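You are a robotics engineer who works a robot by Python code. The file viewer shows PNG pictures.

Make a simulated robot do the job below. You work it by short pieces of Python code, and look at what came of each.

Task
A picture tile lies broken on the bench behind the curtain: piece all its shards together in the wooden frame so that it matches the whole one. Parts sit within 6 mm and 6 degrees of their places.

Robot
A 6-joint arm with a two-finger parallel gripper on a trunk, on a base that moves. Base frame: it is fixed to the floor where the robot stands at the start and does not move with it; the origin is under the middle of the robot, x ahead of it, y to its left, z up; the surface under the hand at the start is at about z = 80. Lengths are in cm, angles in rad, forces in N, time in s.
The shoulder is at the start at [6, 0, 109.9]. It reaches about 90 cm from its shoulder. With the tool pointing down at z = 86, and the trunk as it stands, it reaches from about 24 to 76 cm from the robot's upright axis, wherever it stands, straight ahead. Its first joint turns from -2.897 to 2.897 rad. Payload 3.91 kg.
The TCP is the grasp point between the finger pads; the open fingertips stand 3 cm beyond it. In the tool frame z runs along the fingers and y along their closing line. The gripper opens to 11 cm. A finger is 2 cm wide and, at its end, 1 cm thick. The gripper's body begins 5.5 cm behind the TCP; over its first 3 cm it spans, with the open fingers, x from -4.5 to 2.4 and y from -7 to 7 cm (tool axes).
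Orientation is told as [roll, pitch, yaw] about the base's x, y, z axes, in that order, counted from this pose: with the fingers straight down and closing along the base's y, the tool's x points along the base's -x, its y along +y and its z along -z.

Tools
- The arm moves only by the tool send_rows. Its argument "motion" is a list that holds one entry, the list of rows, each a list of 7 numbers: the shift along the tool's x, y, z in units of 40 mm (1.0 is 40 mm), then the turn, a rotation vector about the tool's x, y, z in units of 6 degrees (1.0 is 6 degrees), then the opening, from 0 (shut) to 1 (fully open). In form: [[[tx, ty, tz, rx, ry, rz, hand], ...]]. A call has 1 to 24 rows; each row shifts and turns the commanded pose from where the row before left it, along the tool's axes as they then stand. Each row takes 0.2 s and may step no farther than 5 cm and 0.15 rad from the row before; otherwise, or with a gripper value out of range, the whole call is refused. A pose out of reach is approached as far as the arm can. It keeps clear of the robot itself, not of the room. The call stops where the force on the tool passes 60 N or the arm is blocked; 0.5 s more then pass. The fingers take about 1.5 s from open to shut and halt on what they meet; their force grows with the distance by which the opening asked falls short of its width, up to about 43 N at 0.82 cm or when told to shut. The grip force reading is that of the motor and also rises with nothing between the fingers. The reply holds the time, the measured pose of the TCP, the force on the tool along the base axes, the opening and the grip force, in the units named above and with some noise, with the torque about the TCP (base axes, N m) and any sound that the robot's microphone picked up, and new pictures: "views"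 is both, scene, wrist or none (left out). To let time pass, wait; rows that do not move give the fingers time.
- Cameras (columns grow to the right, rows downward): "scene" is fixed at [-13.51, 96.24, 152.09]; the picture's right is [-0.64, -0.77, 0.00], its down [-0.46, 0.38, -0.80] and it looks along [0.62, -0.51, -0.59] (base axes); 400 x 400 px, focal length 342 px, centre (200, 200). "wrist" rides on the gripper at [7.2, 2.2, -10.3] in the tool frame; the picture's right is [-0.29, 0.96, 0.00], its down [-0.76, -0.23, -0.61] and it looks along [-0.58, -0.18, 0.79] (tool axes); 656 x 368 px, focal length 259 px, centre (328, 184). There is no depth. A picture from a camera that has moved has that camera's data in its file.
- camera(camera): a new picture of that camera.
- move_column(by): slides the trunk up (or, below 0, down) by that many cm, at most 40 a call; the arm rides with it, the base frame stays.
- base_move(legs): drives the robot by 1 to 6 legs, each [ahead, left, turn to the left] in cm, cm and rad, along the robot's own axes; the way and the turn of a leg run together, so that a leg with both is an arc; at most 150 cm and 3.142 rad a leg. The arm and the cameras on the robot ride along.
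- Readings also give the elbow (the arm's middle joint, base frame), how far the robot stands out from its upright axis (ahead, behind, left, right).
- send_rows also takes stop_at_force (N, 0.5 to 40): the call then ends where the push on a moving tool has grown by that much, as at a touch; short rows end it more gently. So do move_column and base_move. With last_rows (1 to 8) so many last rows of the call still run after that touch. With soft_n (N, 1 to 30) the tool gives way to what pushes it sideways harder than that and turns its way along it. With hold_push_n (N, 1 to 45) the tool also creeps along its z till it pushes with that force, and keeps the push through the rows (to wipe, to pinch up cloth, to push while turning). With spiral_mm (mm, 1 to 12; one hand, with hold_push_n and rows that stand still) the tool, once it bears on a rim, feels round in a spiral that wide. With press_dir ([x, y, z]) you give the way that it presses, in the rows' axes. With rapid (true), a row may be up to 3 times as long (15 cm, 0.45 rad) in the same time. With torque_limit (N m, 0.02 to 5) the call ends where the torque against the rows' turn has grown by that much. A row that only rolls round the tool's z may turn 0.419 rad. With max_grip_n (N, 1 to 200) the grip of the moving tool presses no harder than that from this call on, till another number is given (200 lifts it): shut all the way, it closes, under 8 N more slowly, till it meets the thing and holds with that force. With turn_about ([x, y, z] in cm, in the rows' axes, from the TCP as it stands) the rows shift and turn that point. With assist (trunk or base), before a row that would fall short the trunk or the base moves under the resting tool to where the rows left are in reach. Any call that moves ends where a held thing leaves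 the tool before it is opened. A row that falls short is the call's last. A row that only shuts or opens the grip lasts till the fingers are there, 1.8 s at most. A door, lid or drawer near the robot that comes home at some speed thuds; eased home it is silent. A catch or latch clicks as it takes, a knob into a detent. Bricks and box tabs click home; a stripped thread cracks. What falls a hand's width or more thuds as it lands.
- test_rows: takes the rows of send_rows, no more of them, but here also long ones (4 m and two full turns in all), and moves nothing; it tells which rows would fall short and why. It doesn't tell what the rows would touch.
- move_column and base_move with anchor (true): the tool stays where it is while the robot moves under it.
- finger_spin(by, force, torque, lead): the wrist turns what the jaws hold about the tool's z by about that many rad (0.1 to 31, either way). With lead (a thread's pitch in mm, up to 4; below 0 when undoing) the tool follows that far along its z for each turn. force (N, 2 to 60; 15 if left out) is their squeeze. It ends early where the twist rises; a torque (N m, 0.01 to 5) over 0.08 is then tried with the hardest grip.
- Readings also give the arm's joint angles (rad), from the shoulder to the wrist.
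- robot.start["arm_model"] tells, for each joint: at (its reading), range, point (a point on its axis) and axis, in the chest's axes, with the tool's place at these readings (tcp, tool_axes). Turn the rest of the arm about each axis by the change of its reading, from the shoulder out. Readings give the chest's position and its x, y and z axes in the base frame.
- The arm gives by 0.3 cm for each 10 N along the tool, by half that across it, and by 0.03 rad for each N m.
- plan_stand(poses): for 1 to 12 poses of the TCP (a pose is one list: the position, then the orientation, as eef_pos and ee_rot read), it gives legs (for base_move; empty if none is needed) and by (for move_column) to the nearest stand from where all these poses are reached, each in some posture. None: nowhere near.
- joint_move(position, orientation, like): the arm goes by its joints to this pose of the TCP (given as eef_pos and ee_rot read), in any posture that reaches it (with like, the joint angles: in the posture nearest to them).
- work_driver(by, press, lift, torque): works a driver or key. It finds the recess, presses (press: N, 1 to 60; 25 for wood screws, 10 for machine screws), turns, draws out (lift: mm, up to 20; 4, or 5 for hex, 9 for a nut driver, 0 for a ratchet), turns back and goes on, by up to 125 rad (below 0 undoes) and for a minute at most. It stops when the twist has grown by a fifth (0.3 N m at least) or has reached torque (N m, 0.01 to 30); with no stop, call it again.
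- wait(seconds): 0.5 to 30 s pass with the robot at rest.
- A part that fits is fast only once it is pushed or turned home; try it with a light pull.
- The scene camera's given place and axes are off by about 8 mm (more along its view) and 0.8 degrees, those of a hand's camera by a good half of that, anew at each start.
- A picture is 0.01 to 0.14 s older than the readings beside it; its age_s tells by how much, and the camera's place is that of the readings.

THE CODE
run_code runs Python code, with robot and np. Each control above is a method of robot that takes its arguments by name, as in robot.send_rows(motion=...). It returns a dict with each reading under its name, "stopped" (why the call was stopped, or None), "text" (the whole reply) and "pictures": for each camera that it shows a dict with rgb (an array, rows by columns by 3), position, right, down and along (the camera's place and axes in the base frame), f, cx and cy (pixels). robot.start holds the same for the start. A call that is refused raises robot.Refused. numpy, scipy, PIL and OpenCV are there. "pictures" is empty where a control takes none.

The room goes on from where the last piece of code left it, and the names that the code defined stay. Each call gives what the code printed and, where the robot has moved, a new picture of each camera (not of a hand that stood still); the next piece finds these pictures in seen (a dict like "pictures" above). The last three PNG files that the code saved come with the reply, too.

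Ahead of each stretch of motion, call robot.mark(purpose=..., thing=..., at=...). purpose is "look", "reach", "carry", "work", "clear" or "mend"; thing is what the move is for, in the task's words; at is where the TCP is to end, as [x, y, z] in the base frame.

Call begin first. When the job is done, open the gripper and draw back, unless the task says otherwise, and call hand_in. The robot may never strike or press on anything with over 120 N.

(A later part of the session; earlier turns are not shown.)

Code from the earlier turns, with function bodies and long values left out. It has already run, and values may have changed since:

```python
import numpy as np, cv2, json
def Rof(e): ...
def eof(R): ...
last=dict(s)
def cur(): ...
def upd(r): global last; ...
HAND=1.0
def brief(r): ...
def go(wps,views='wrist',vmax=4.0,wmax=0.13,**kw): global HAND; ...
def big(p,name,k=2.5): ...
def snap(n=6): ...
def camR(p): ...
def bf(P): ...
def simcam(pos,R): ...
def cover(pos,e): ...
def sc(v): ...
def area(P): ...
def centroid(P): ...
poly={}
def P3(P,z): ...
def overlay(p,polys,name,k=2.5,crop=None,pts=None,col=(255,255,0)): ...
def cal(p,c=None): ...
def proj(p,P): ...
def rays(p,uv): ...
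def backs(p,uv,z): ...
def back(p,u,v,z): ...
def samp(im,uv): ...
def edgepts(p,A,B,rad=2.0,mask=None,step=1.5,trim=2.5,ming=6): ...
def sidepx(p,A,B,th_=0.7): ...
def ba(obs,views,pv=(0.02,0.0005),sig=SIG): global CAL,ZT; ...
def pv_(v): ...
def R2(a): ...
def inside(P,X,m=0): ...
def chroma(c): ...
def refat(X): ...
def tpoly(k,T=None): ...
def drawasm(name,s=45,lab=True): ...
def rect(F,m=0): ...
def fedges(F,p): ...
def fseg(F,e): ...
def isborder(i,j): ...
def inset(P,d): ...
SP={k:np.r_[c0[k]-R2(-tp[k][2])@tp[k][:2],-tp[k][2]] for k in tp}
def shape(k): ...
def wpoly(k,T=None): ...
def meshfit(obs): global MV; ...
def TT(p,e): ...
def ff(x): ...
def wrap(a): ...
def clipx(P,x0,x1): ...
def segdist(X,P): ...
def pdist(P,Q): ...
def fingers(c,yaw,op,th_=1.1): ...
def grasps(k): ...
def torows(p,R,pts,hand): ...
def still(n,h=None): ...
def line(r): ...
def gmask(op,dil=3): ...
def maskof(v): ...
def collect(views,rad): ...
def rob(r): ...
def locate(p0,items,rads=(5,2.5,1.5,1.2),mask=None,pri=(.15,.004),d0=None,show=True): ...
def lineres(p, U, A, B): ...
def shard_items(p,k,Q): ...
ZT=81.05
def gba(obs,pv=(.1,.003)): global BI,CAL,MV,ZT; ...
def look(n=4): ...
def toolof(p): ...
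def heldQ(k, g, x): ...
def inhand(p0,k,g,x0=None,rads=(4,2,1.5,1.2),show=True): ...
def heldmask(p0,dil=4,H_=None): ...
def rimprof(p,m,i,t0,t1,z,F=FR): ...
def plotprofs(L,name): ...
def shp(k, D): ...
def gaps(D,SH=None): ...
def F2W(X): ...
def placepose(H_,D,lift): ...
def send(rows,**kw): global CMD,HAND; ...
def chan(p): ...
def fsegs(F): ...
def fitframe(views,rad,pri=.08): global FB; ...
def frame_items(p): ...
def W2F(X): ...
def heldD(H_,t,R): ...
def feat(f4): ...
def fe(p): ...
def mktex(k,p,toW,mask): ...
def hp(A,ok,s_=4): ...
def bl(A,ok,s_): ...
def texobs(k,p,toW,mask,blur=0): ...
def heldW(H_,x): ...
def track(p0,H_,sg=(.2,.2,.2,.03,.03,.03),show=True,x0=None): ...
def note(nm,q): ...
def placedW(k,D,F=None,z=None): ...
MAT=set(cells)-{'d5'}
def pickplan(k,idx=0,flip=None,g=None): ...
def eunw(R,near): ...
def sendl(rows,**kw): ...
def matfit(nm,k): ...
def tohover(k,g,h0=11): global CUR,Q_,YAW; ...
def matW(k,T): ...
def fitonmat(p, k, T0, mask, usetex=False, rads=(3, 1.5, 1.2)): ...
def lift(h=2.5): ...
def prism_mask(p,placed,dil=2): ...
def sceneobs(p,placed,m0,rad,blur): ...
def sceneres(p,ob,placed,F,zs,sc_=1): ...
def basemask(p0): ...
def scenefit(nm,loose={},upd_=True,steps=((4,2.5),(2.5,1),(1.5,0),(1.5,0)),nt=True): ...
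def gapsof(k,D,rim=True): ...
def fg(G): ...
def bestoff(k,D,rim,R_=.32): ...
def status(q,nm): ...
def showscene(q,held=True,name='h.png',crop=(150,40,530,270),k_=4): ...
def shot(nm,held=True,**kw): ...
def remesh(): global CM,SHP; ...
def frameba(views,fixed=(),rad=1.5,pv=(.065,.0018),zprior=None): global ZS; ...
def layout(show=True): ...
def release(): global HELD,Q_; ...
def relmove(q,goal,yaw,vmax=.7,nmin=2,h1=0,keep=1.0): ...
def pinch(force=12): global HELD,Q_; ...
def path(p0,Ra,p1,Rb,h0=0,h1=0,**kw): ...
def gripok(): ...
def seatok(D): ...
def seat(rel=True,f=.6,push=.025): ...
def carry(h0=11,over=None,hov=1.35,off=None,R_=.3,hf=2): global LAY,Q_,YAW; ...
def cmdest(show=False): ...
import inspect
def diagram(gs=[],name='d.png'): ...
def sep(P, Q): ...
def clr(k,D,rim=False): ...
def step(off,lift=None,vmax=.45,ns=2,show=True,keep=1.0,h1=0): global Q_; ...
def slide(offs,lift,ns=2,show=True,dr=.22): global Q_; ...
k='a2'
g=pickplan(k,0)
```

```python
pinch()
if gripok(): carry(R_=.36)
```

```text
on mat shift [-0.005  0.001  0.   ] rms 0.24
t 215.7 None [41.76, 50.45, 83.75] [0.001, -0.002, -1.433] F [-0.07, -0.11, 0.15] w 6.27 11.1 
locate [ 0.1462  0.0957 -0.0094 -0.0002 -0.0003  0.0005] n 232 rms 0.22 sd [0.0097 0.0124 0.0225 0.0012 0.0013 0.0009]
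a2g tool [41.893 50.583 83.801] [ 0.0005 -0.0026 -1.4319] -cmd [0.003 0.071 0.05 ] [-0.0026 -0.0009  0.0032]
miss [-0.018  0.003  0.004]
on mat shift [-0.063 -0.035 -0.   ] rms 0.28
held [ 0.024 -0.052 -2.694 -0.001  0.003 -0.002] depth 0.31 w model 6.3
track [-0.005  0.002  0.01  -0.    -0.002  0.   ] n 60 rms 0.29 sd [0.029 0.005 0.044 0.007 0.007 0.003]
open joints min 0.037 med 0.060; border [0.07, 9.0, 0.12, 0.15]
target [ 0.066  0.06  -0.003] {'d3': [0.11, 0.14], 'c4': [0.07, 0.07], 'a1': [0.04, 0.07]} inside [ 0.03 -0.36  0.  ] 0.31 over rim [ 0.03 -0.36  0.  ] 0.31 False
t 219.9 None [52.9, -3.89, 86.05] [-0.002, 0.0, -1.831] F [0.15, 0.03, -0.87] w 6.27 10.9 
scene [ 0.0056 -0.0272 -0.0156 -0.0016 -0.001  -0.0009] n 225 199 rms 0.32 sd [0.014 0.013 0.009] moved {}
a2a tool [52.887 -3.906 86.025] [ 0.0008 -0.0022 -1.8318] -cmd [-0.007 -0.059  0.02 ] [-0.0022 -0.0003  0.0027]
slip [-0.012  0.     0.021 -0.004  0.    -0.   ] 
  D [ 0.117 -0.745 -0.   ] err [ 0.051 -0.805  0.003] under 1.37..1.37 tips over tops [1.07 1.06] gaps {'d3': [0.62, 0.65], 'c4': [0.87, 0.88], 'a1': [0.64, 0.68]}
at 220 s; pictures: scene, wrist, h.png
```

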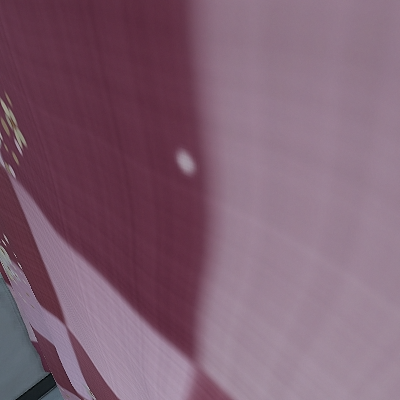

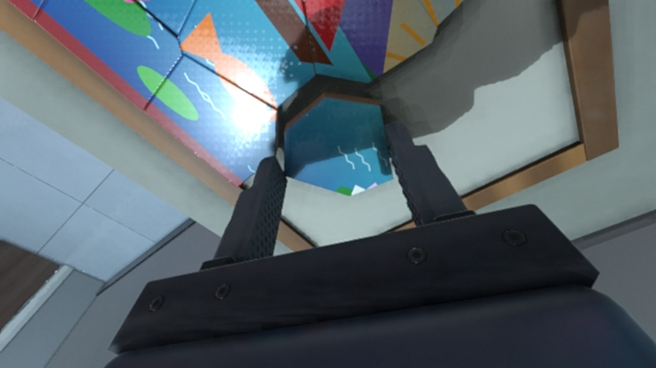

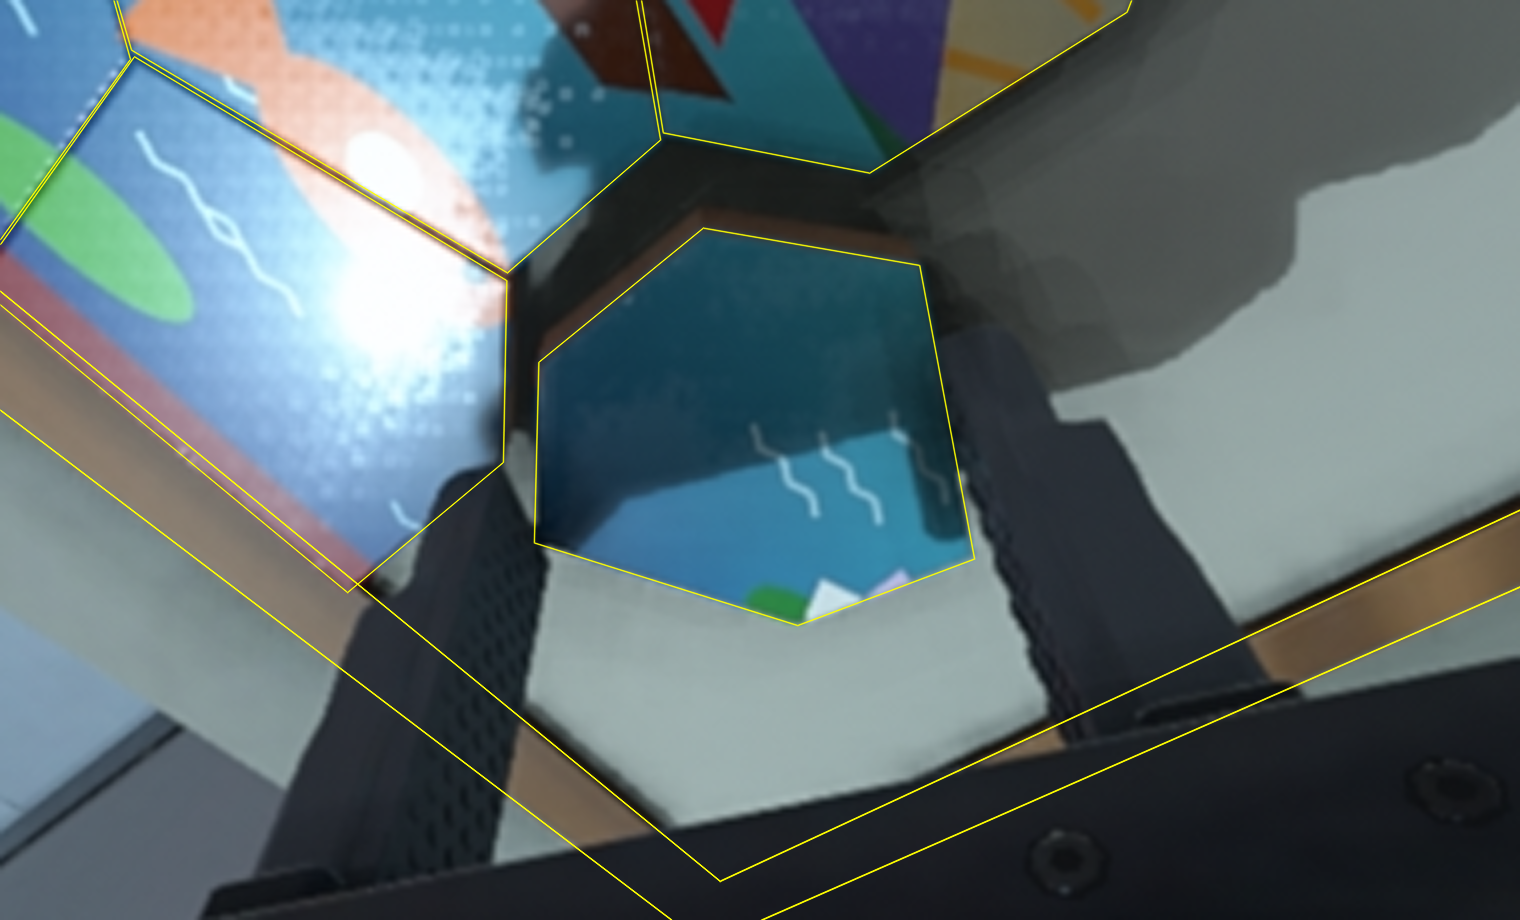

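```python
seat(push=.04)
```

```text
move [-0.081  0.579 -0.853] -0.0029
t 221.2 None [52.66, -3.39, 85.16] [-0.002, 0.0, -1.831] F [-0.09, -0.41, -0.5] w 6.27 11.5 
scene [ 0.1033 -0.0153  0.0322 -0.0015 -0.0016 -0.    ] n 212 212 rms 0.36 sd [0.012 0.012 0.008] moved {}
a2s27 tool [52.811 -3.319 85.231] [ 0.0012 -0.0016 -1.8314] -cmd [ 0.001 -0.02   0.065] [-0.0018 -0.0007  0.0058]
miss [0.005 0.007 0.059]
slip [-0.015 -0.     0.02  -0.003 -0.002  0.   ] 
  D [ 0.092 -0.153 -0.   ] err [ 0.027 -0.213  0.003] under 0.58..0.58 tips over tops [0.28 0.27] gaps {'d3': [0.23, 0.26], 'c4': [0.27, 0.29], 'a1': [0.2, 0.24]}
  clear {'d3': 0.23, 'c4': 0.27, 'a1': 0.2}
move [-0.049  0.245 -0.079] -0.0032
t 222.3 None [52.73, -3.18, 85.04] [-0.003, 0.002, -1.84] F [-0.04, -0.16, -0.24] w 6.27 10.5 
scene [ 0.0887  0.058   0.008  -0.0019 -0.0013 -0.0004] n 211 237 rms 0.37 sd [0.012 0.011 0.008] moved {}
a2s28 tool [52.842 -3.062 85.085] [-0.0001 -0.     -1.8404] -cmd [ 0.075 -0.007 -0.002] [-0.      0.0001  0.0001]
miss [ 0.08   0.012 -0.066]
slip [-0.014  0.     0.026 -0.002  0.002  0.   ] 
  D [ 0.142  0.103 -0.009] err [ 0.077  0.043 -0.006] under 0.43..0.44 tips over tops [0.13 0.13] gaps {'d3': [0.03, 0.04], 'c4': [0.03, 0.02], 'a1': [0.07, 0.08]}
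  clear {'d3': 0.03, 'c4': 0.02, 'a1': 0.07}
t 223.1 None [52.73, -3.18, 85.05] [-0.003, 0.002, -1.84] F [-0.07, 0.19, -0.47] w 7.04 0.1 
scene [ 0.0862  0.0531  0.0051 -0.0018 -0.001  -0.0004] n 206 291 rms 0.34 sd [0.012 0.011 0.008] moved {}
a2r tool [52.836 -3.069 85.097] [-0.0009  0.0003 -1.8404] -cmd [ 0.064 -0.014  0.01 ] [0.0005 0.0009 0.0001]
track [ 0.002  0.001  0.011 -0.007  0.004 -0.001] n 59 rms 0.28 sd [0.041 0.006 0.069 0.012 0.01  0.004]
a2 D [ 0.153  0.117 -0.005] drift [0.011 0.014 0.004] top height [ 0.04  0.03 -0.   -0.02 -0.    0.02] gaps {'d3': [0.01, 0.02], 'c4': [0.01, 0.01], 'a1': [0.06, 0.09]}
at 223 s; pictures: scene, wrist, h.png
```

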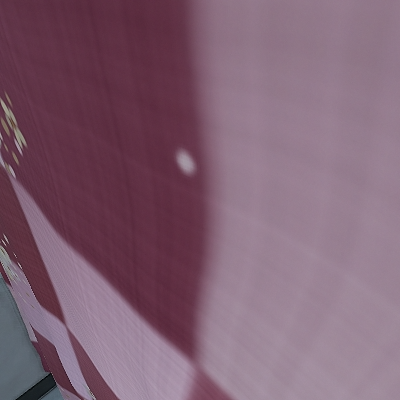

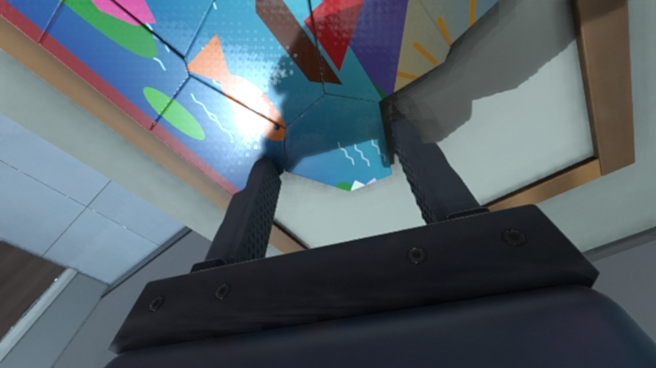

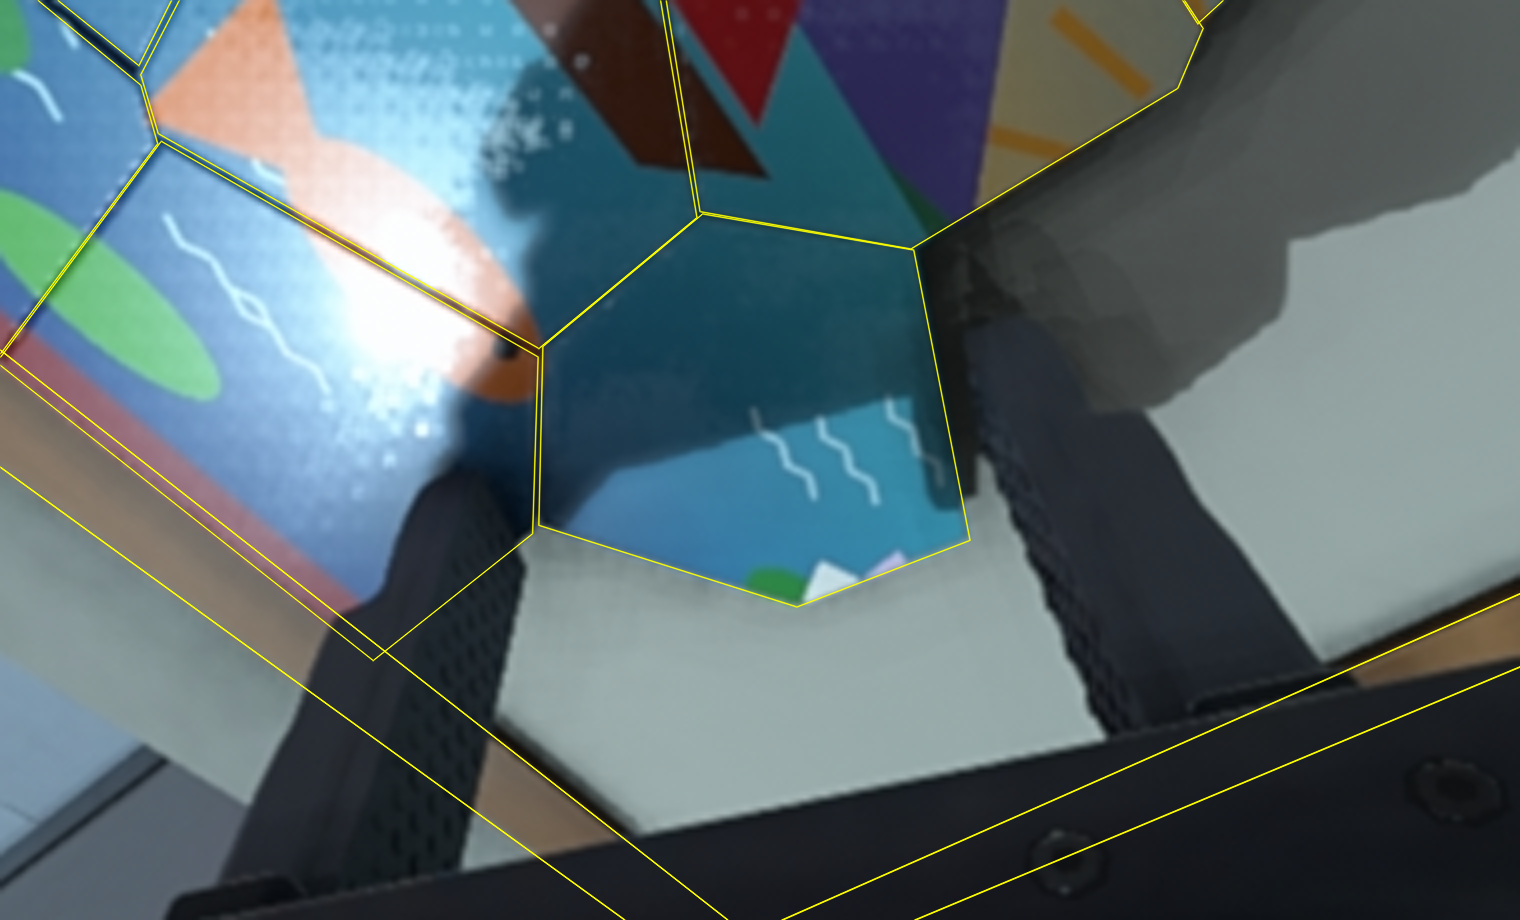

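```python
k='b3'; g=pickplan(k,0); tohover(k,g)
```

```text
b3 w 6.21 s 0.05 yS 0.25 yT -1.49 reach 44.1 62.9 clr [(0.96, 'b2'), (6.29, 'c3')]
t 227.8 None [51.11, 60.64, 85.47] [-0.003, 0.003, 0.248] F [-0.04, 0.26, -0.22] w 7.15 0.1 
locate [-0.0197  0.0307 -0.0097 -0.0001 -0.     -0.0011] n 446 rms 0.269 sd [0.0092 0.0057 0.0118 0.0006 0.0011 0.0006]
b3h tool [51.095 60.796 85.481] [-0.0034  0.0026  0.248 ] -cmd [ 0.04   0.104 -0.01 ] [-0.0038  0.0017 -0.0017]
at 228 s; pictures: scene, wrist, h.png
```

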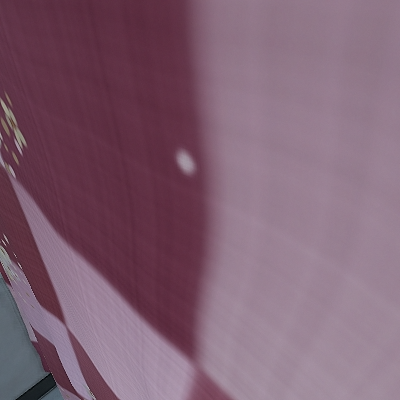

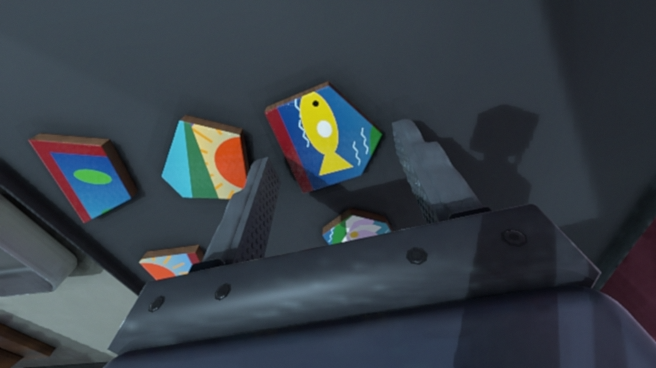

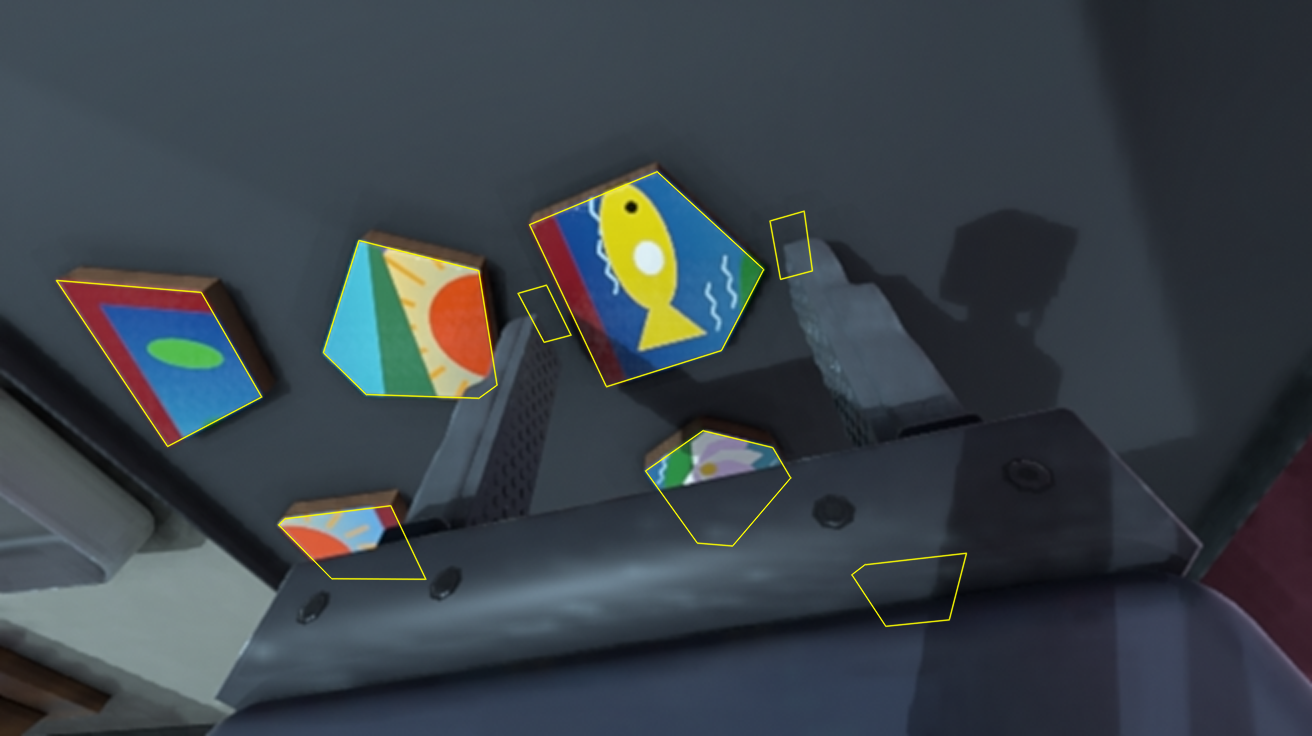

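```python
pinch()
if gripok(): carry()
```

```text
on mat shift [-0.002  0.002  0.006] rms 0.21
t 230.2 None [51.0, 60.42, 83.84] [-0.002, 0.001, 0.255] F [-0.1, -0.09, 0.19] w 6.16 9.4 
locate [-0.0282  0.0994 -0.0149  0.0015  0.0002  0.0004] n 270 rms 0.197 sd [0.0171 0.0152 0.0297 0.0011 0.0011 0.0007]
b3g tool [50.982 60.634 83.808] [-0.001   0.0004  0.2567] -cmd [-0.096 -0.049  0.008] [-0.001   0.0002 -0.0015]
miss [-0.124 -0.099  0.011]
on mat shift [ 0.038 -0.105 -0.003] rms 0.47
held [ 0.158 -0.044 -2.701  0.001 -0.    -0.003] depth 0.3 w model 6.21
track [-0.046  0.012  0.074  0.001  0.002 -0.001] n 203 rms 0.41 sd [0.01  0.003 0.017 0.004 0.003 0.001]
open joints min 0.011 med 0.059; border [0.06, 9.0, 0.13, 0.14]
target [ 0.106  0.092 -0.002] {'a2': [0.15, 0.16], 'a1': [0.04, 0.09], 'bot': [0.15, 0.13]} inside [ 0.09 -0.29  0.  ] 0.22 over rim [-0.03 -0.3   0.  ] 0.33 False
t 235.0 None [49.16, -6.6, 86.07] [-0.002, -0.006, -1.482] F [-0.05, 0.1, -0.67] w 6.16 9.7 
scene [ 0.1038  0.0423  0.0242 -0.001  -0.0003  0.0011] n 195 71 rms 0.25 sd [0.014 0.018 0.016] moved {}
b3a tool [49.276 -6.494 86.018] [-0.0021 -0.0069 -1.4802] -cmd [-0.015 -0.01   0.004] [-0.007   0.0013  0.0049]
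slip [-0.009  0.003  0.011 -0.002  0.     0.001] 
  D [ 0.333 -0.47   0.003] err [ 0.227 -0.561  0.005] under 1.34..1.39 tips over tops [1.05 1.07] gaps {'a2': [0.22, 0.26], 'a1': [0.62, 0.7], 'bot': [0.36, 0.38]}
at 235 s; pictures: scene, wrist, h.png
```

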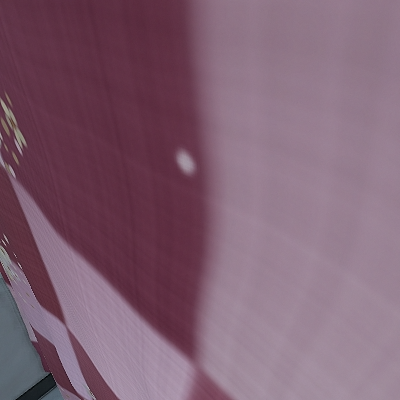

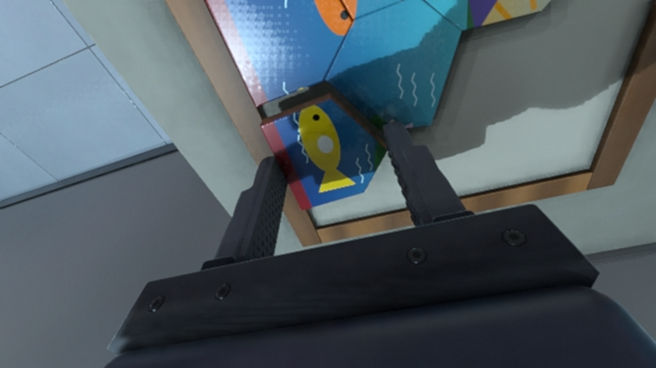

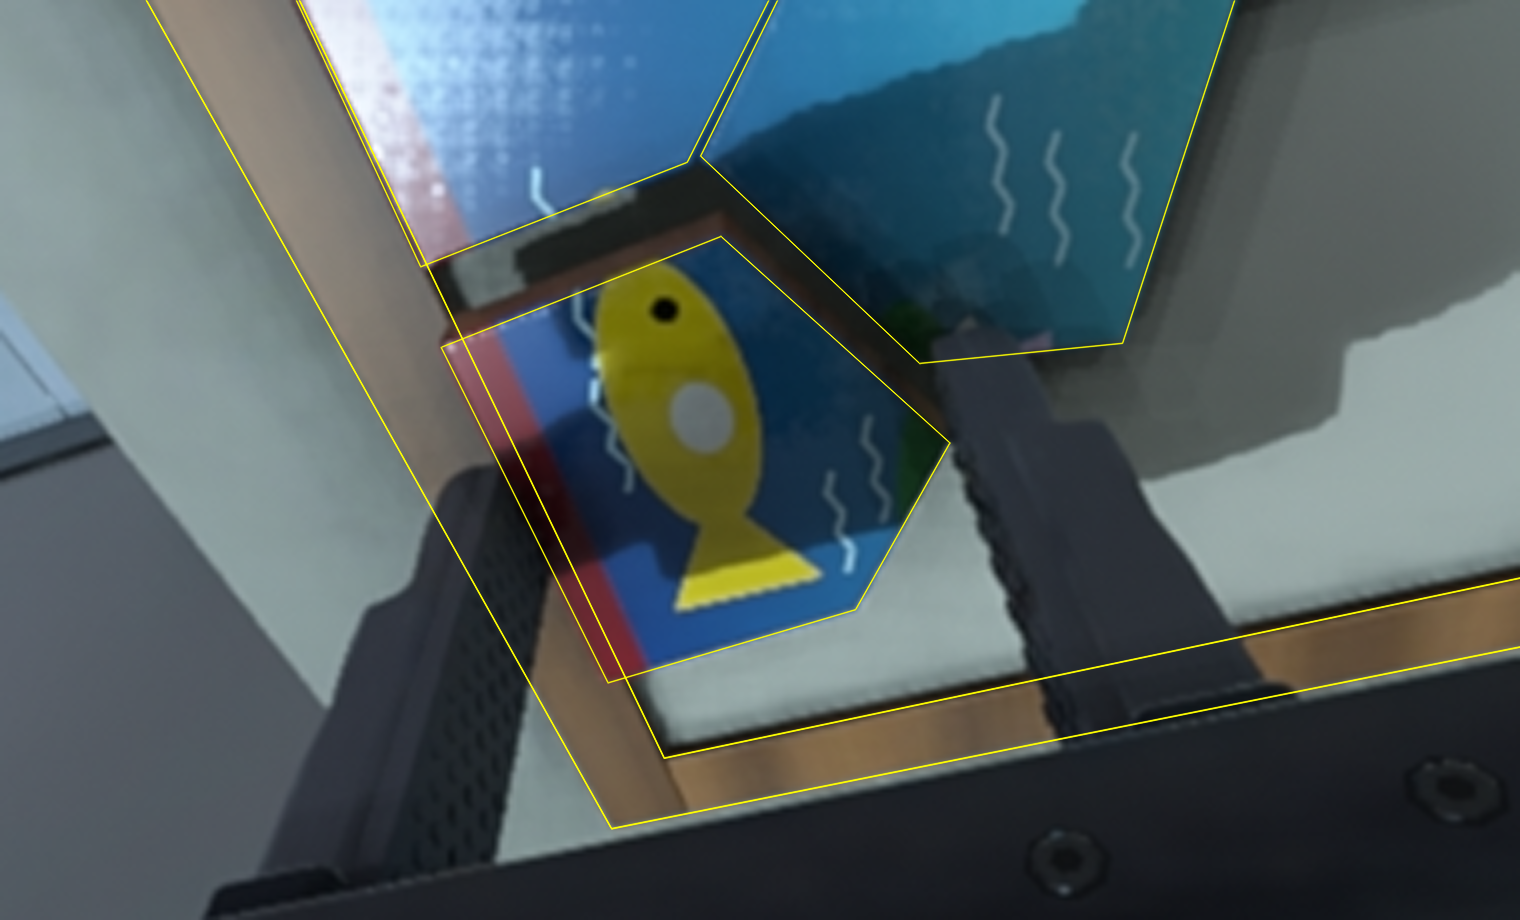

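```python
seat(push=.02)
```

```text
move [-0.212  0.347 -0.84 ] -0.0052
t 236.4 None [48.85, -6.25, 85.18] [-0.003, -0.001, -1.492] F [0.06, -0.29, -0.65] w 6.16 9.8 
scene [ 0.1331  0.0641  0.0462 -0.0011 -0.0015  0.0006] n 185 86 rms 0.26 sd [0.013 0.017 0.016] moved {}
b3s29 tool [49.071 -6.103 85.214] [-0.0013 -0.0025 -1.4901] -cmd [-0.001  0.037  0.034] [-0.0025  0.001   0.0003]
miss [0.007 0.044 0.036]
slip [-0.005  0.002  0.006 -0.002  0.     0.   ] 
  D [ 0.162 -0.043 -0.007] err [ 0.057 -0.135 -0.005] under 0.55..0.57 tips over tops [0.25 0.26] gaps {'a2': [0.17, 0.16], 'a1': [0.2, 0.24], 'bot': [0.22, 0.17]}
  clear {'a1': 0.2, 'a2': 0.16, 'rim': 0.17}
move [-0.08   0.142 -0.056] 0.0046
t 237.5 None [48.87, -5.91, 85.24] [-0.002, -0.003, -1.492] F [0.37, -0.67, -0.76] w 6.16 9.2 
scene [ 0.1261 -0.0024 -0.0313 -0.0004 -0.001   0.0004] n 184 95 rms 0.26 sd [0.012 0.016 0.015] moved {}
b3s30 tool [48.975 -5.944 85.202] [-0.0015 -0.004  -1.4899] -cmd [-0.015  0.05   0.071] [-0.0039  0.0011 -0.0041]
miss [-0.016  0.017  0.044]
slip [-0.009  0.003  0.012 -0.002  0.001  0.   ] 
  D [ 0.08   0.118 -0.007] err [-0.026  0.027 -0.004] under 0.53..0.56 tips over tops [0.24 0.25] gaps {'a2': [0.17, 0.16], 'a1': [0.04, 0.07], 'bot': [0.13, 0.09]}
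  clear {'a1': 0.04, 'a2': 0.16, 'rim': 0.09}
t 238.3 None [48.85, -5.92, 85.25] [-0.003, -0.001, -1.492] F [-0.07, -0.03, -0.09] w 6.87 0.0 
scene [ 0.1345  0.0054 -0.0249 -0.0011 -0.0008  0.0003] n 187 284 rms 0.31 sd [0.011 0.015 0.012] moved {}
b3r tool [48.965 -5.946 85.215] [-0.0026 -0.0032 -1.4901] -cmd [-0.023  0.044  0.08 ] [-0.003   0.0021 -0.0041]
track [-0.005  0.002  0.017  0.002  0.005 -0.001] n 194 rms 0.49 sd [0.014 0.004 0.024 0.005 0.005 0.002]
b3 D [ 0.076  0.135 -0.014] drift [-0.004  0.016 -0.007] top height [ 0.02 -0.01  0.01  0.02  0.03] gaps {'a2': [0.18, 0.14], 'a1': [0.03, 0.04], 'bot': [0.15, 0.06]}
at 238 s; pictures: scene, wrist, h.png
```

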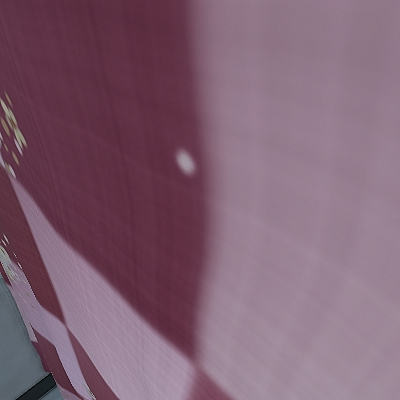

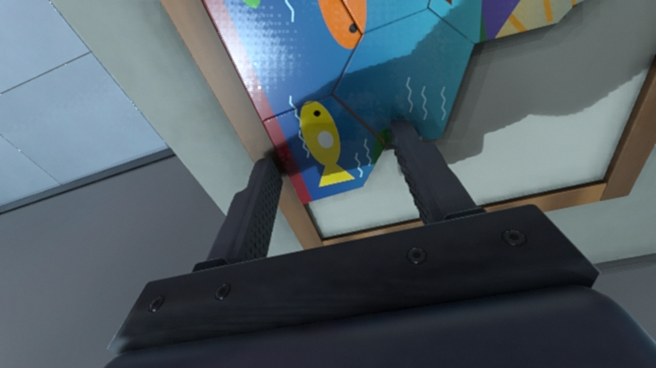

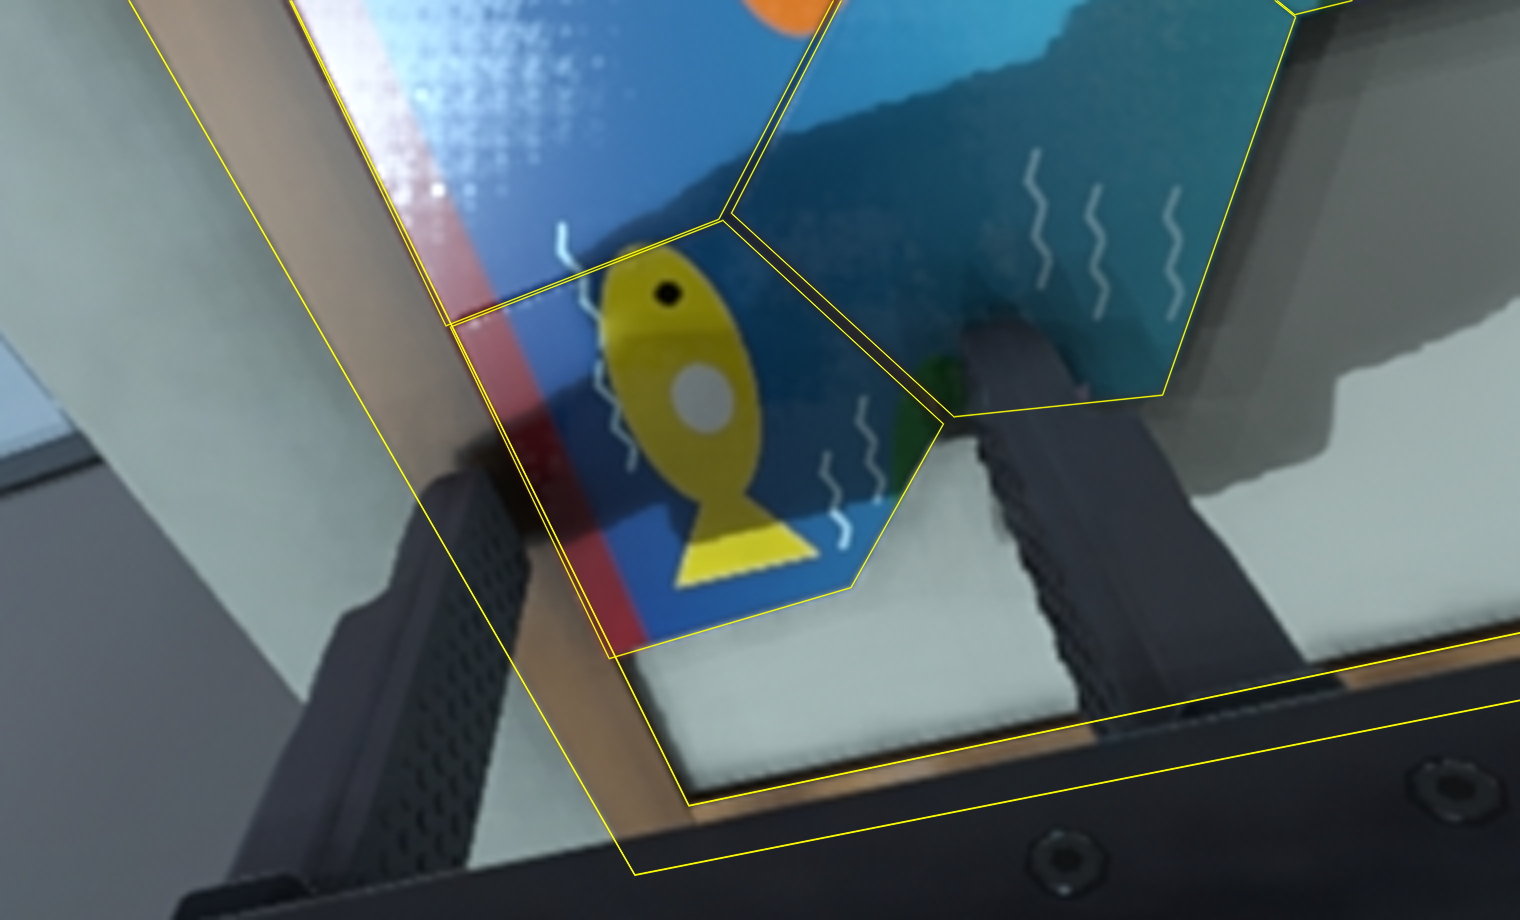

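```python
print({k:v for k,v in last.items() if k not in('pictures','text')})
LAY=layout()
ch=np.array(last['chest position'][:2]); B=R2(.1146); print('base uv',B.T@ch)
PLAN={'c1':0,'b2':0,'d4':0,'c3':0,'a5':0,'b1':0}
def reaches(u,v):
    sh=B@[u,v]+[6,0]; out={}
    for k,i in PLAN.items():
        g=grasps(k)[i]; T=SP[k]; c=R2(T[2])@g['c']+T[:2]; out[k]=(round(float(np.linalg.norm(c-sh)),1),round(float(np.linalg.norm(F2W(g['c'])-sh)),1))
    return out
for u in (9.7,10.3,10.8):
    for v in (33,34,35,36): print(u,v,reaches(u,v))
diagram([grasps(k)[i] for k in ['d4','c3','a5','b1'] for i in range(3)])
```

```text
{'stopped': None, 't': 238.3, 'eef_pos': [48.85, -5.92, 85.25], 'ee_rot': [-0.003, -0.001, -1.492], 'ft_force': [1.0, 0.1, 0.2], 'mean force': [-0.07, -0.03, -0.09], 'ft_torque': [0.02, 0.0, 0.02], 'gripper_width': 6.87, 'grip_force': 0.0, 'joint angles': [0.918, 1.274, 0.0, 0.757, -0.003, 1.11, 0.579], 'elbow': [31.22, 17.05, 123.31], "joints allow a turn about the tool's z of": [2.443, -3.491], 'trunk travel left (down, up)': [-53.9, 5.1], 'robot x, y, heading': [4.64, 43.66, 0.002], 'stands out': [49.9, 29.6, 29.6, 55.5], 'chest position': [4.44, 43.56, 109.99], 'chest axes': [[1.0, 0.0061, -0.0007], [-0.0061, 1.0, 0.0009], [0.0007, -0.0008, 1.0]]}
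open joints min 0.009 med 0.062; border [0.06, 9.0, 0.14, 0.14]
base uv [ 9.39193272 42.7665617 ]
9.7 33 {'c1': (52.3, 62.1), 'b2': (45.1, 60.7), 'd4': (69.9, 67.6), 'c3': (56.5, 60.0), 'a5': (48.1, 65.3), 'b1': (41.9, 59.0)}
9.7 34 {'c1': (52.2, 62.8), 'b2': (44.8, 61.5), 'd4': (69.5, 68.3), 'c3': (56.2, 60.8), 'a5': (47.3, 66.1), 'b1': (41.8, 59.9)}
9.7 35 {'c1': (52.1, 63.5), 'b2': (44.5, 62.2), 'd4': (69.0, 69.0), 'c3': (55.8, 61.6), 'a5': (46.5, 66.8), 'b1': (41.7, 60.7)}
9.7 36 {'c1': (52.0, 64.2), 'b2': (44.2, 62.9), 'd4': (68.6, 69.8), 'c3': (55.4, 62.4), 'a5': (45.8, 67.6), 'b1': (41.7, 61.6)}
10.3 33 {'c1': (51.7, 61.7), 'b2': (44.5, 60.3), 'd4': (69.4, 67.1), 'c3': (56.0, 59.6), 'a5': (47.7, 64.9), 'b1': (41.3, 58.7)}
10.3 34 {'c1': (51.6, 62.4), 'b2': (44.2, 61.0), 'd4': (68.9, 67.9), 'c3': (55.6, 60.4), 'a5': (46.9, 65.7), 'b1': (41.2, 59.6)}
10.3 35 {'c1': (51.5, 63.1), 'b2': (43.9, 61.8), 'd4': (68.5, 68.6), 'c3': (55.2, 61.2), 'a5': (46.1, 66.5), 'b1': (41.1, 60.4)}
10.3 36 {'c1': (51.4, 63.7), 'b2': (43.6, 62.5), 'd4': (68.0, 69.4), 'c3': (54.9, 62.1), 'a5': (45.4, 67.3), 'b1': (41.1, 61.3)}
10.8 33 {'c1': (51.2, 61.3), 'b2': (44.0, 60.0), 'd4': (68.9, 66.8), 'c3': (55.5, 59.3), 'a5': (47.4, 64.6), 'b1': (40.8, 58.5)}
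10.8 34 {'c1': (51.1, 62.0), 'b2': (43.7, 60.7), 'd4': (68.5, 67.5), 'c3': (55.1, 60.1), 'a5': (46.6, 65.4), 'b1': (40.7, 59.3)}
10.8 35 {'c1': (51.0, 62.7), 'b2': (43.4, 61.5), 'd4': (68.0, 68.3), 'c3': (54.8, 61.0), 'a5': (45.8, 66.2), 'b1': (40.6, 60.2)}
10.8 36 {'c1': (50.9, 63.4), 'b2': (43.2, 62.2), 'd4': (67.6, 69.0), 'c3': (54.4, 61.8), 'a5': (45.0, 67.0), 'b1': (40.6, 61.0)}
at 238 s; pictures: d.png
```

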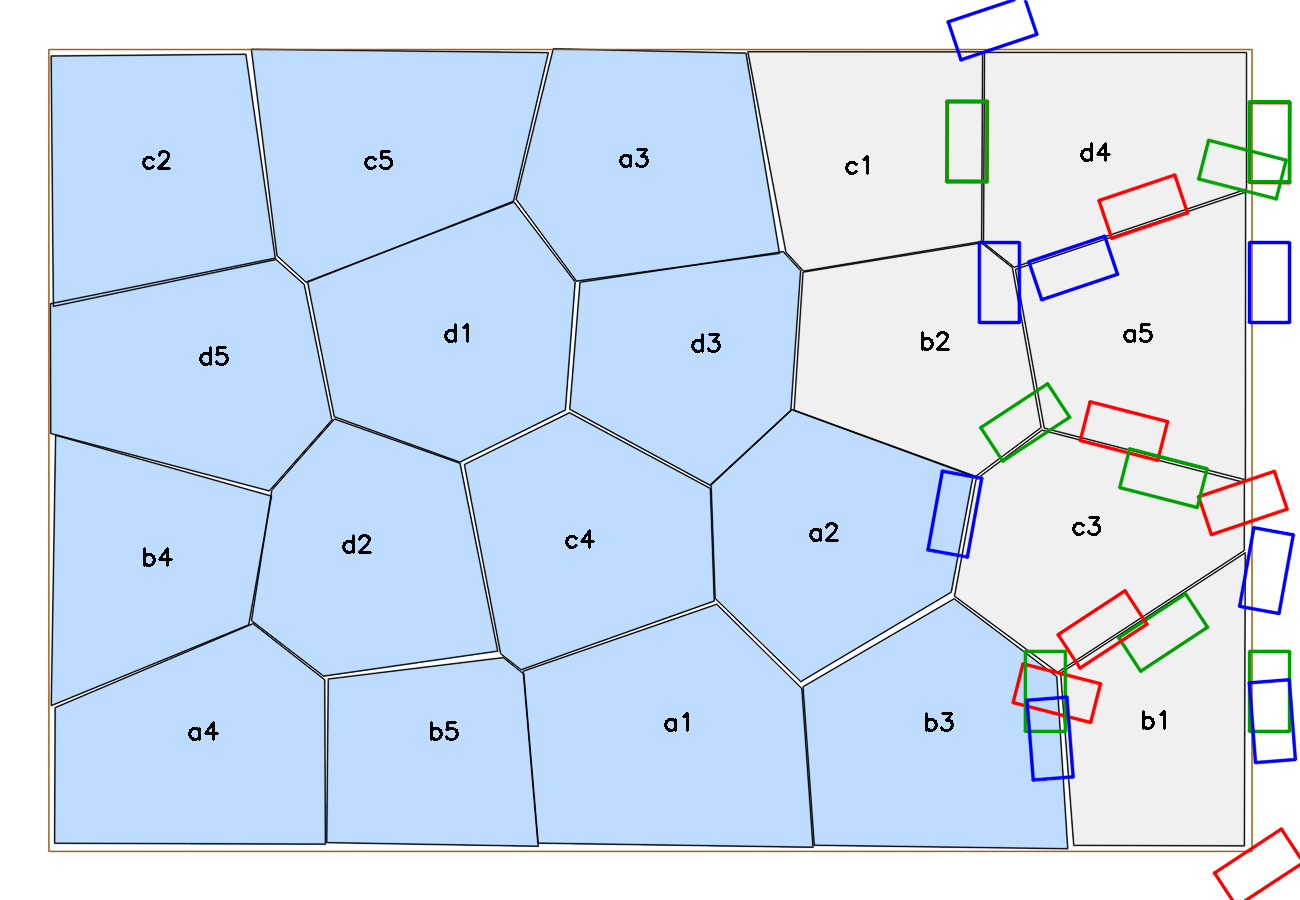

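```python
t0,Rc0=cur(); sh=np.array(last['chest position'][:2])+[6,0]
def tr(p,yaw):
    rows=torows(t0,Rc0,[(np.array(p),Rof([0,0,yaw]))],HAND); return robot.test_rows(motion=[rows])['text']
for z in (83.7,85.2,86.2,92):
    for az,yaw in((-.73,.08),(.57,1.3)):
        lo,hi=66,72
        for _ in range(7):
            m=(lo+hi)/2
            if tr(np.r_[sh+m*np.array([np.cos(az),np.sin(az)]),z],yaw).startswith('every row'): lo=m
            else: hi=m
        print(z,az,round(lo,2))
print(tr(np.r_[sh+71*np.array([np.cos(-.73),np.sin(-.73)]),85.2],.08))
for j in robot.start['arm_model'].items(): print(j)
```

```text
83.7 -0.73 69.98
83.7 0.57 70.55
85.2 -0.73 70.12
85.2 0.57 70.64
86.2 -0.73 70.17
86.2 0.57 70.69
92 -0.73 70.17
92 0.57 70.73
would fall short: row 1 (row 1: joint 3 at its end (1 is at the shoulder); short by 1.8 cm and 0.175 rad; no clear posture reaches the last pose from here; it does with the base 10.0 cm ahead and 0.0 to the left; it does with the tool turned by [-0.524, -0.052, 0.0] rad about the base axes; with assist the robot looks for a place from which the rows are in reach)
('at', [0.20176, 0.35483, 0.0, 1.54497, 0.0, 1.24198, -0.20176])
('range', [[-2.86234, 2.86234], [-1.46608, 2.05949], [0.0, 0.0], [0.03491, 2.6529], [-2.86234, 2.86234], [-2.00713, 2.00713], [-3.00197, 3.00197]])
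('point', [[5.95, -0.03, -16.54], [5.94, -0.03, 0.02], [9.65, -0.8, 10.26], [15.55, -2.01, 35.2], [24.58, -3.86, 28.89], [45.77, -8.19, 21.52], [45.77, -8.19, 14.52]])
('axis', [[0.0005, 0.0003, -1.0], [0.2004, 0.9797, 0.0004], [0.0, 0.0, 0.0], [0.2004, 0.9797, 0.0004], [0.9274, -0.1896, -0.3225], [0.2004, 0.9797, 0.0003], [0.0005, 0.0002, -1.0]])
('slides', [False, False, False, False, False, False, False])
('tcp', [45.78, -8.18, 1.02])
('tool_axes', [[-1.0, -0.0001, -0.0005], [-0.0001, 1.0, 0.0002], [0.0005, 0.0002, -1.0]])
at 238 s; pictures: scene, wrist
```

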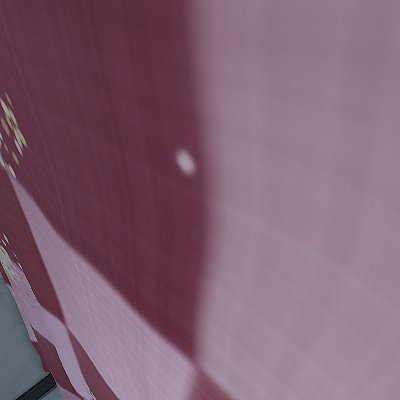

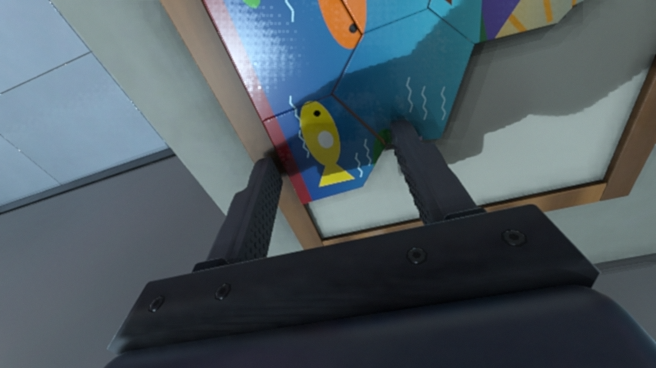

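```python
k='c1'; g=pickplan(k,0); tohover(k,g)
```

```text
c1 w 5.48 s 1.40 yS -0.06 yT -1.49 reach 52.4 69.2 clr [(4.41, 'b1'), (7.07, 'b2')]
t 243.0 None [62.78, 45.53, 85.39] [-0.002, -0.002, -0.056] F [-0.09, 0.06, -0.01] w 6.45 0.1 
Traceback (most recent call last):
  File "code110", line 1, in <module>
    k='c1'; g=pickplan(k,0); tohover(k,g)
                             ~~~~~~~^^^^^
  File "code44", line 68, in tohover
    pics[k+'h']=look(); Q_=matfit(k+'h',k)
                           ~~~~~~^^^^^^^^^
  File "code44", line 61, in matfit
    q=locate(p0,sum([shard_items(p,o,P3(poly[o],ZT)) for o in MAT],[]),rads=(6,3,1.5,1.2),pri=(.1,.002)); DV[nm]=q['d']; note(nm,q); return q
  File "code29", line 34, in locate
    U=np.concatenate(U); E=np.concatenate(E)
ValueError: need at least one array to concatenate
at 243 s; pictures: scene, wrist
```

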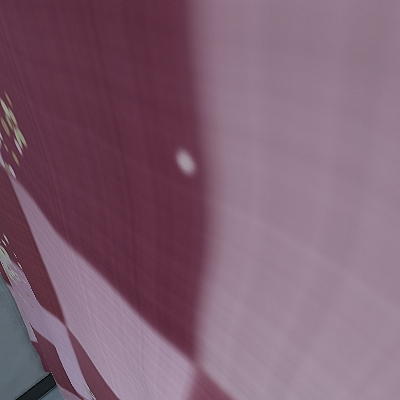

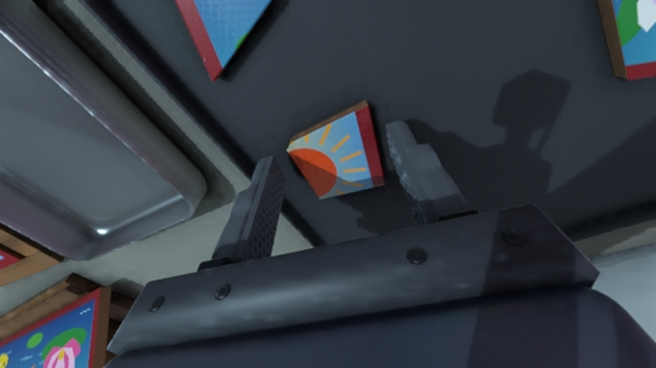

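```python
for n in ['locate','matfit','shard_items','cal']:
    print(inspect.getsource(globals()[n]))
import types,dis
names=set()
def walk(c):
    for i in dis.get_instructions(c):
        if i.opname=='LOAD_GLOBAL': yield i.argval
    for x in c.co_consts:
        if isinstance(x,types.CodeType): yield from walk(x)
for n,f in list(globals().items()):
    if isinstance(f,types.FunctionType) and f.__globals__ is globals():
        u_=set(walk(f.__code__))&{'B','tr','clr','sep','slide','t0','sh','lo','hi','m','z','az','yaw','u','v','j','ch','Rc0','PLAN','reaches','xs','ys','x','rows','goal','yT','diagram','names','walk'}
        if u_: print(n,u_)
```

```text
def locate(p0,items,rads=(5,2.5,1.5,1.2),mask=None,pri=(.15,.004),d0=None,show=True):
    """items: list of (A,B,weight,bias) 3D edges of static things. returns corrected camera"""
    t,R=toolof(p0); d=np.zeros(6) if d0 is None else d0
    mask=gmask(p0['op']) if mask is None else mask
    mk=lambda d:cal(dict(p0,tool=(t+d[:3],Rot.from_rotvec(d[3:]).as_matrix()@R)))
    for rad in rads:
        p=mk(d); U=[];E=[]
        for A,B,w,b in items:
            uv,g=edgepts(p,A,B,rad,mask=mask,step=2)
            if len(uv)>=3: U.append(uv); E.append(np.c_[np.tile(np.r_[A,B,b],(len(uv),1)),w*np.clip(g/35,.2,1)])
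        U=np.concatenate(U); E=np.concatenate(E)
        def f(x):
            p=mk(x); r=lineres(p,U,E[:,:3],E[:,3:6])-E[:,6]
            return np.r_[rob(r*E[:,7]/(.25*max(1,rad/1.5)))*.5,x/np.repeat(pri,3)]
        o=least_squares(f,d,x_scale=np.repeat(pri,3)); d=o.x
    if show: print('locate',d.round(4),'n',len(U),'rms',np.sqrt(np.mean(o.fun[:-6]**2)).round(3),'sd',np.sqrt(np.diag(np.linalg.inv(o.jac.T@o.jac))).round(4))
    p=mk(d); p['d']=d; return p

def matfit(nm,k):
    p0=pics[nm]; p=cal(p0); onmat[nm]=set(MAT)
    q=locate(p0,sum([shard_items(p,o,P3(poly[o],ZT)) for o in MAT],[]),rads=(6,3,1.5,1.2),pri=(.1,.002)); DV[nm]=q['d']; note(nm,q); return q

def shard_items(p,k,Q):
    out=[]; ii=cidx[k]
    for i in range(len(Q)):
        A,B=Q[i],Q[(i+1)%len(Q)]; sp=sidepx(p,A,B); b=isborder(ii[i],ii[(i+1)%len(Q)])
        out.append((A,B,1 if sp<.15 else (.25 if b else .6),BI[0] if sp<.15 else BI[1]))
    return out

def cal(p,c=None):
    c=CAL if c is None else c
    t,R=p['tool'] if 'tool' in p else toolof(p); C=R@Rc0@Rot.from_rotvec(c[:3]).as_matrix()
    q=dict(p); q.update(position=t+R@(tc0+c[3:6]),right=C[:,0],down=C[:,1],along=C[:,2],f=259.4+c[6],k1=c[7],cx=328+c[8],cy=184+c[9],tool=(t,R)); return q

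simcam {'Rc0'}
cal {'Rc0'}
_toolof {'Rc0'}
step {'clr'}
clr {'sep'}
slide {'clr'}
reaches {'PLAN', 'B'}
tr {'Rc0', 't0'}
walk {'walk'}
at 243 s; pictures: none, as the robot has not moved
```

```python
Rc0=np.array([[-0.2917,-0.7602,-0.5805],[0.9565,-0.2317,-0.1772],[0.0,-0.607,0.7948]])
u_,_,v_=np.linalg.svd(Rc0); Rc0=u_@v_
used=set()
for n,f in list(globals().items()):
    if isinstance(f,types.FunctionType) and f.__globals__ is globals(): used|={a for a in walk(f.__code__) if a in globals() and not callable(globals()[a]) and not isinstance(globals()[a],types.ModuleType)}
print(sorted(used))
Q_=matfit('c1h','c1'); g=CUR['g']
overlay(Q_,[P3(poly[o],ZT) for o in MAT]+[P3(f,ZT-.33) for f in fingers(g['cw'],g['yS'],g['w']+.95,1)],'h.png',k=2)
print(R2(.1146)@(np.array([10.2,34.7])-R2(.1146).T@np.array(last['chest position'][:2])), last['robot x, y, heading'], last['chest position'])
```

```text
['B', 'BI', 'BORD', 'CAL', 'CM', 'CMD', 'CUR', 'DEPTH', 'DV', 'FB', 'FR', 'HAND', 'HELD', 'HIST', 'HW', 'ID', 'JOINTS', 'LAY', 'MAT', 'MV', 'NB', 'NS', 'PL', 'PLAN', 'Q_', 'R0', 'RIM', 'RIMS', 'Rc0', 'SHP', 'SP', 'TEX', 'TH', 'TO', 'TS', 'TS_', 'YAW', 'ZS', 'ZT', 'bestview', 'body', 'bot', 'c0', 'cell', 'cells', 'cen', 'cidx', 'fp', 'fviews', 'gm', 'gmd', 'last', 'lef', 'loc', 'onmat', 'pics', 'poly', 'refb', 'rig', 'robot', 't0', 'tc0', 'th', 'top', 'tp']
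locate [ 0.0338 -0.0051 -0.0148 -0.     -0.0002  0.0001] n 3 rms 0.61 sd [0.0621 0.0993 0.0939 0.002  0.002  0.002 ]
c1h tool [53.337 48.201 92.298] [0.4329 1.2049 0.1916] -cmd [-9.179  2.641  6.827] [ 0.2913  1.1798 -0.0457]
[ 1.52517271 -8.06124798] [4.64, 43.66, 0.002] [4.64, 43.7, 109.88]
at 243 s; pictures: h.png
```

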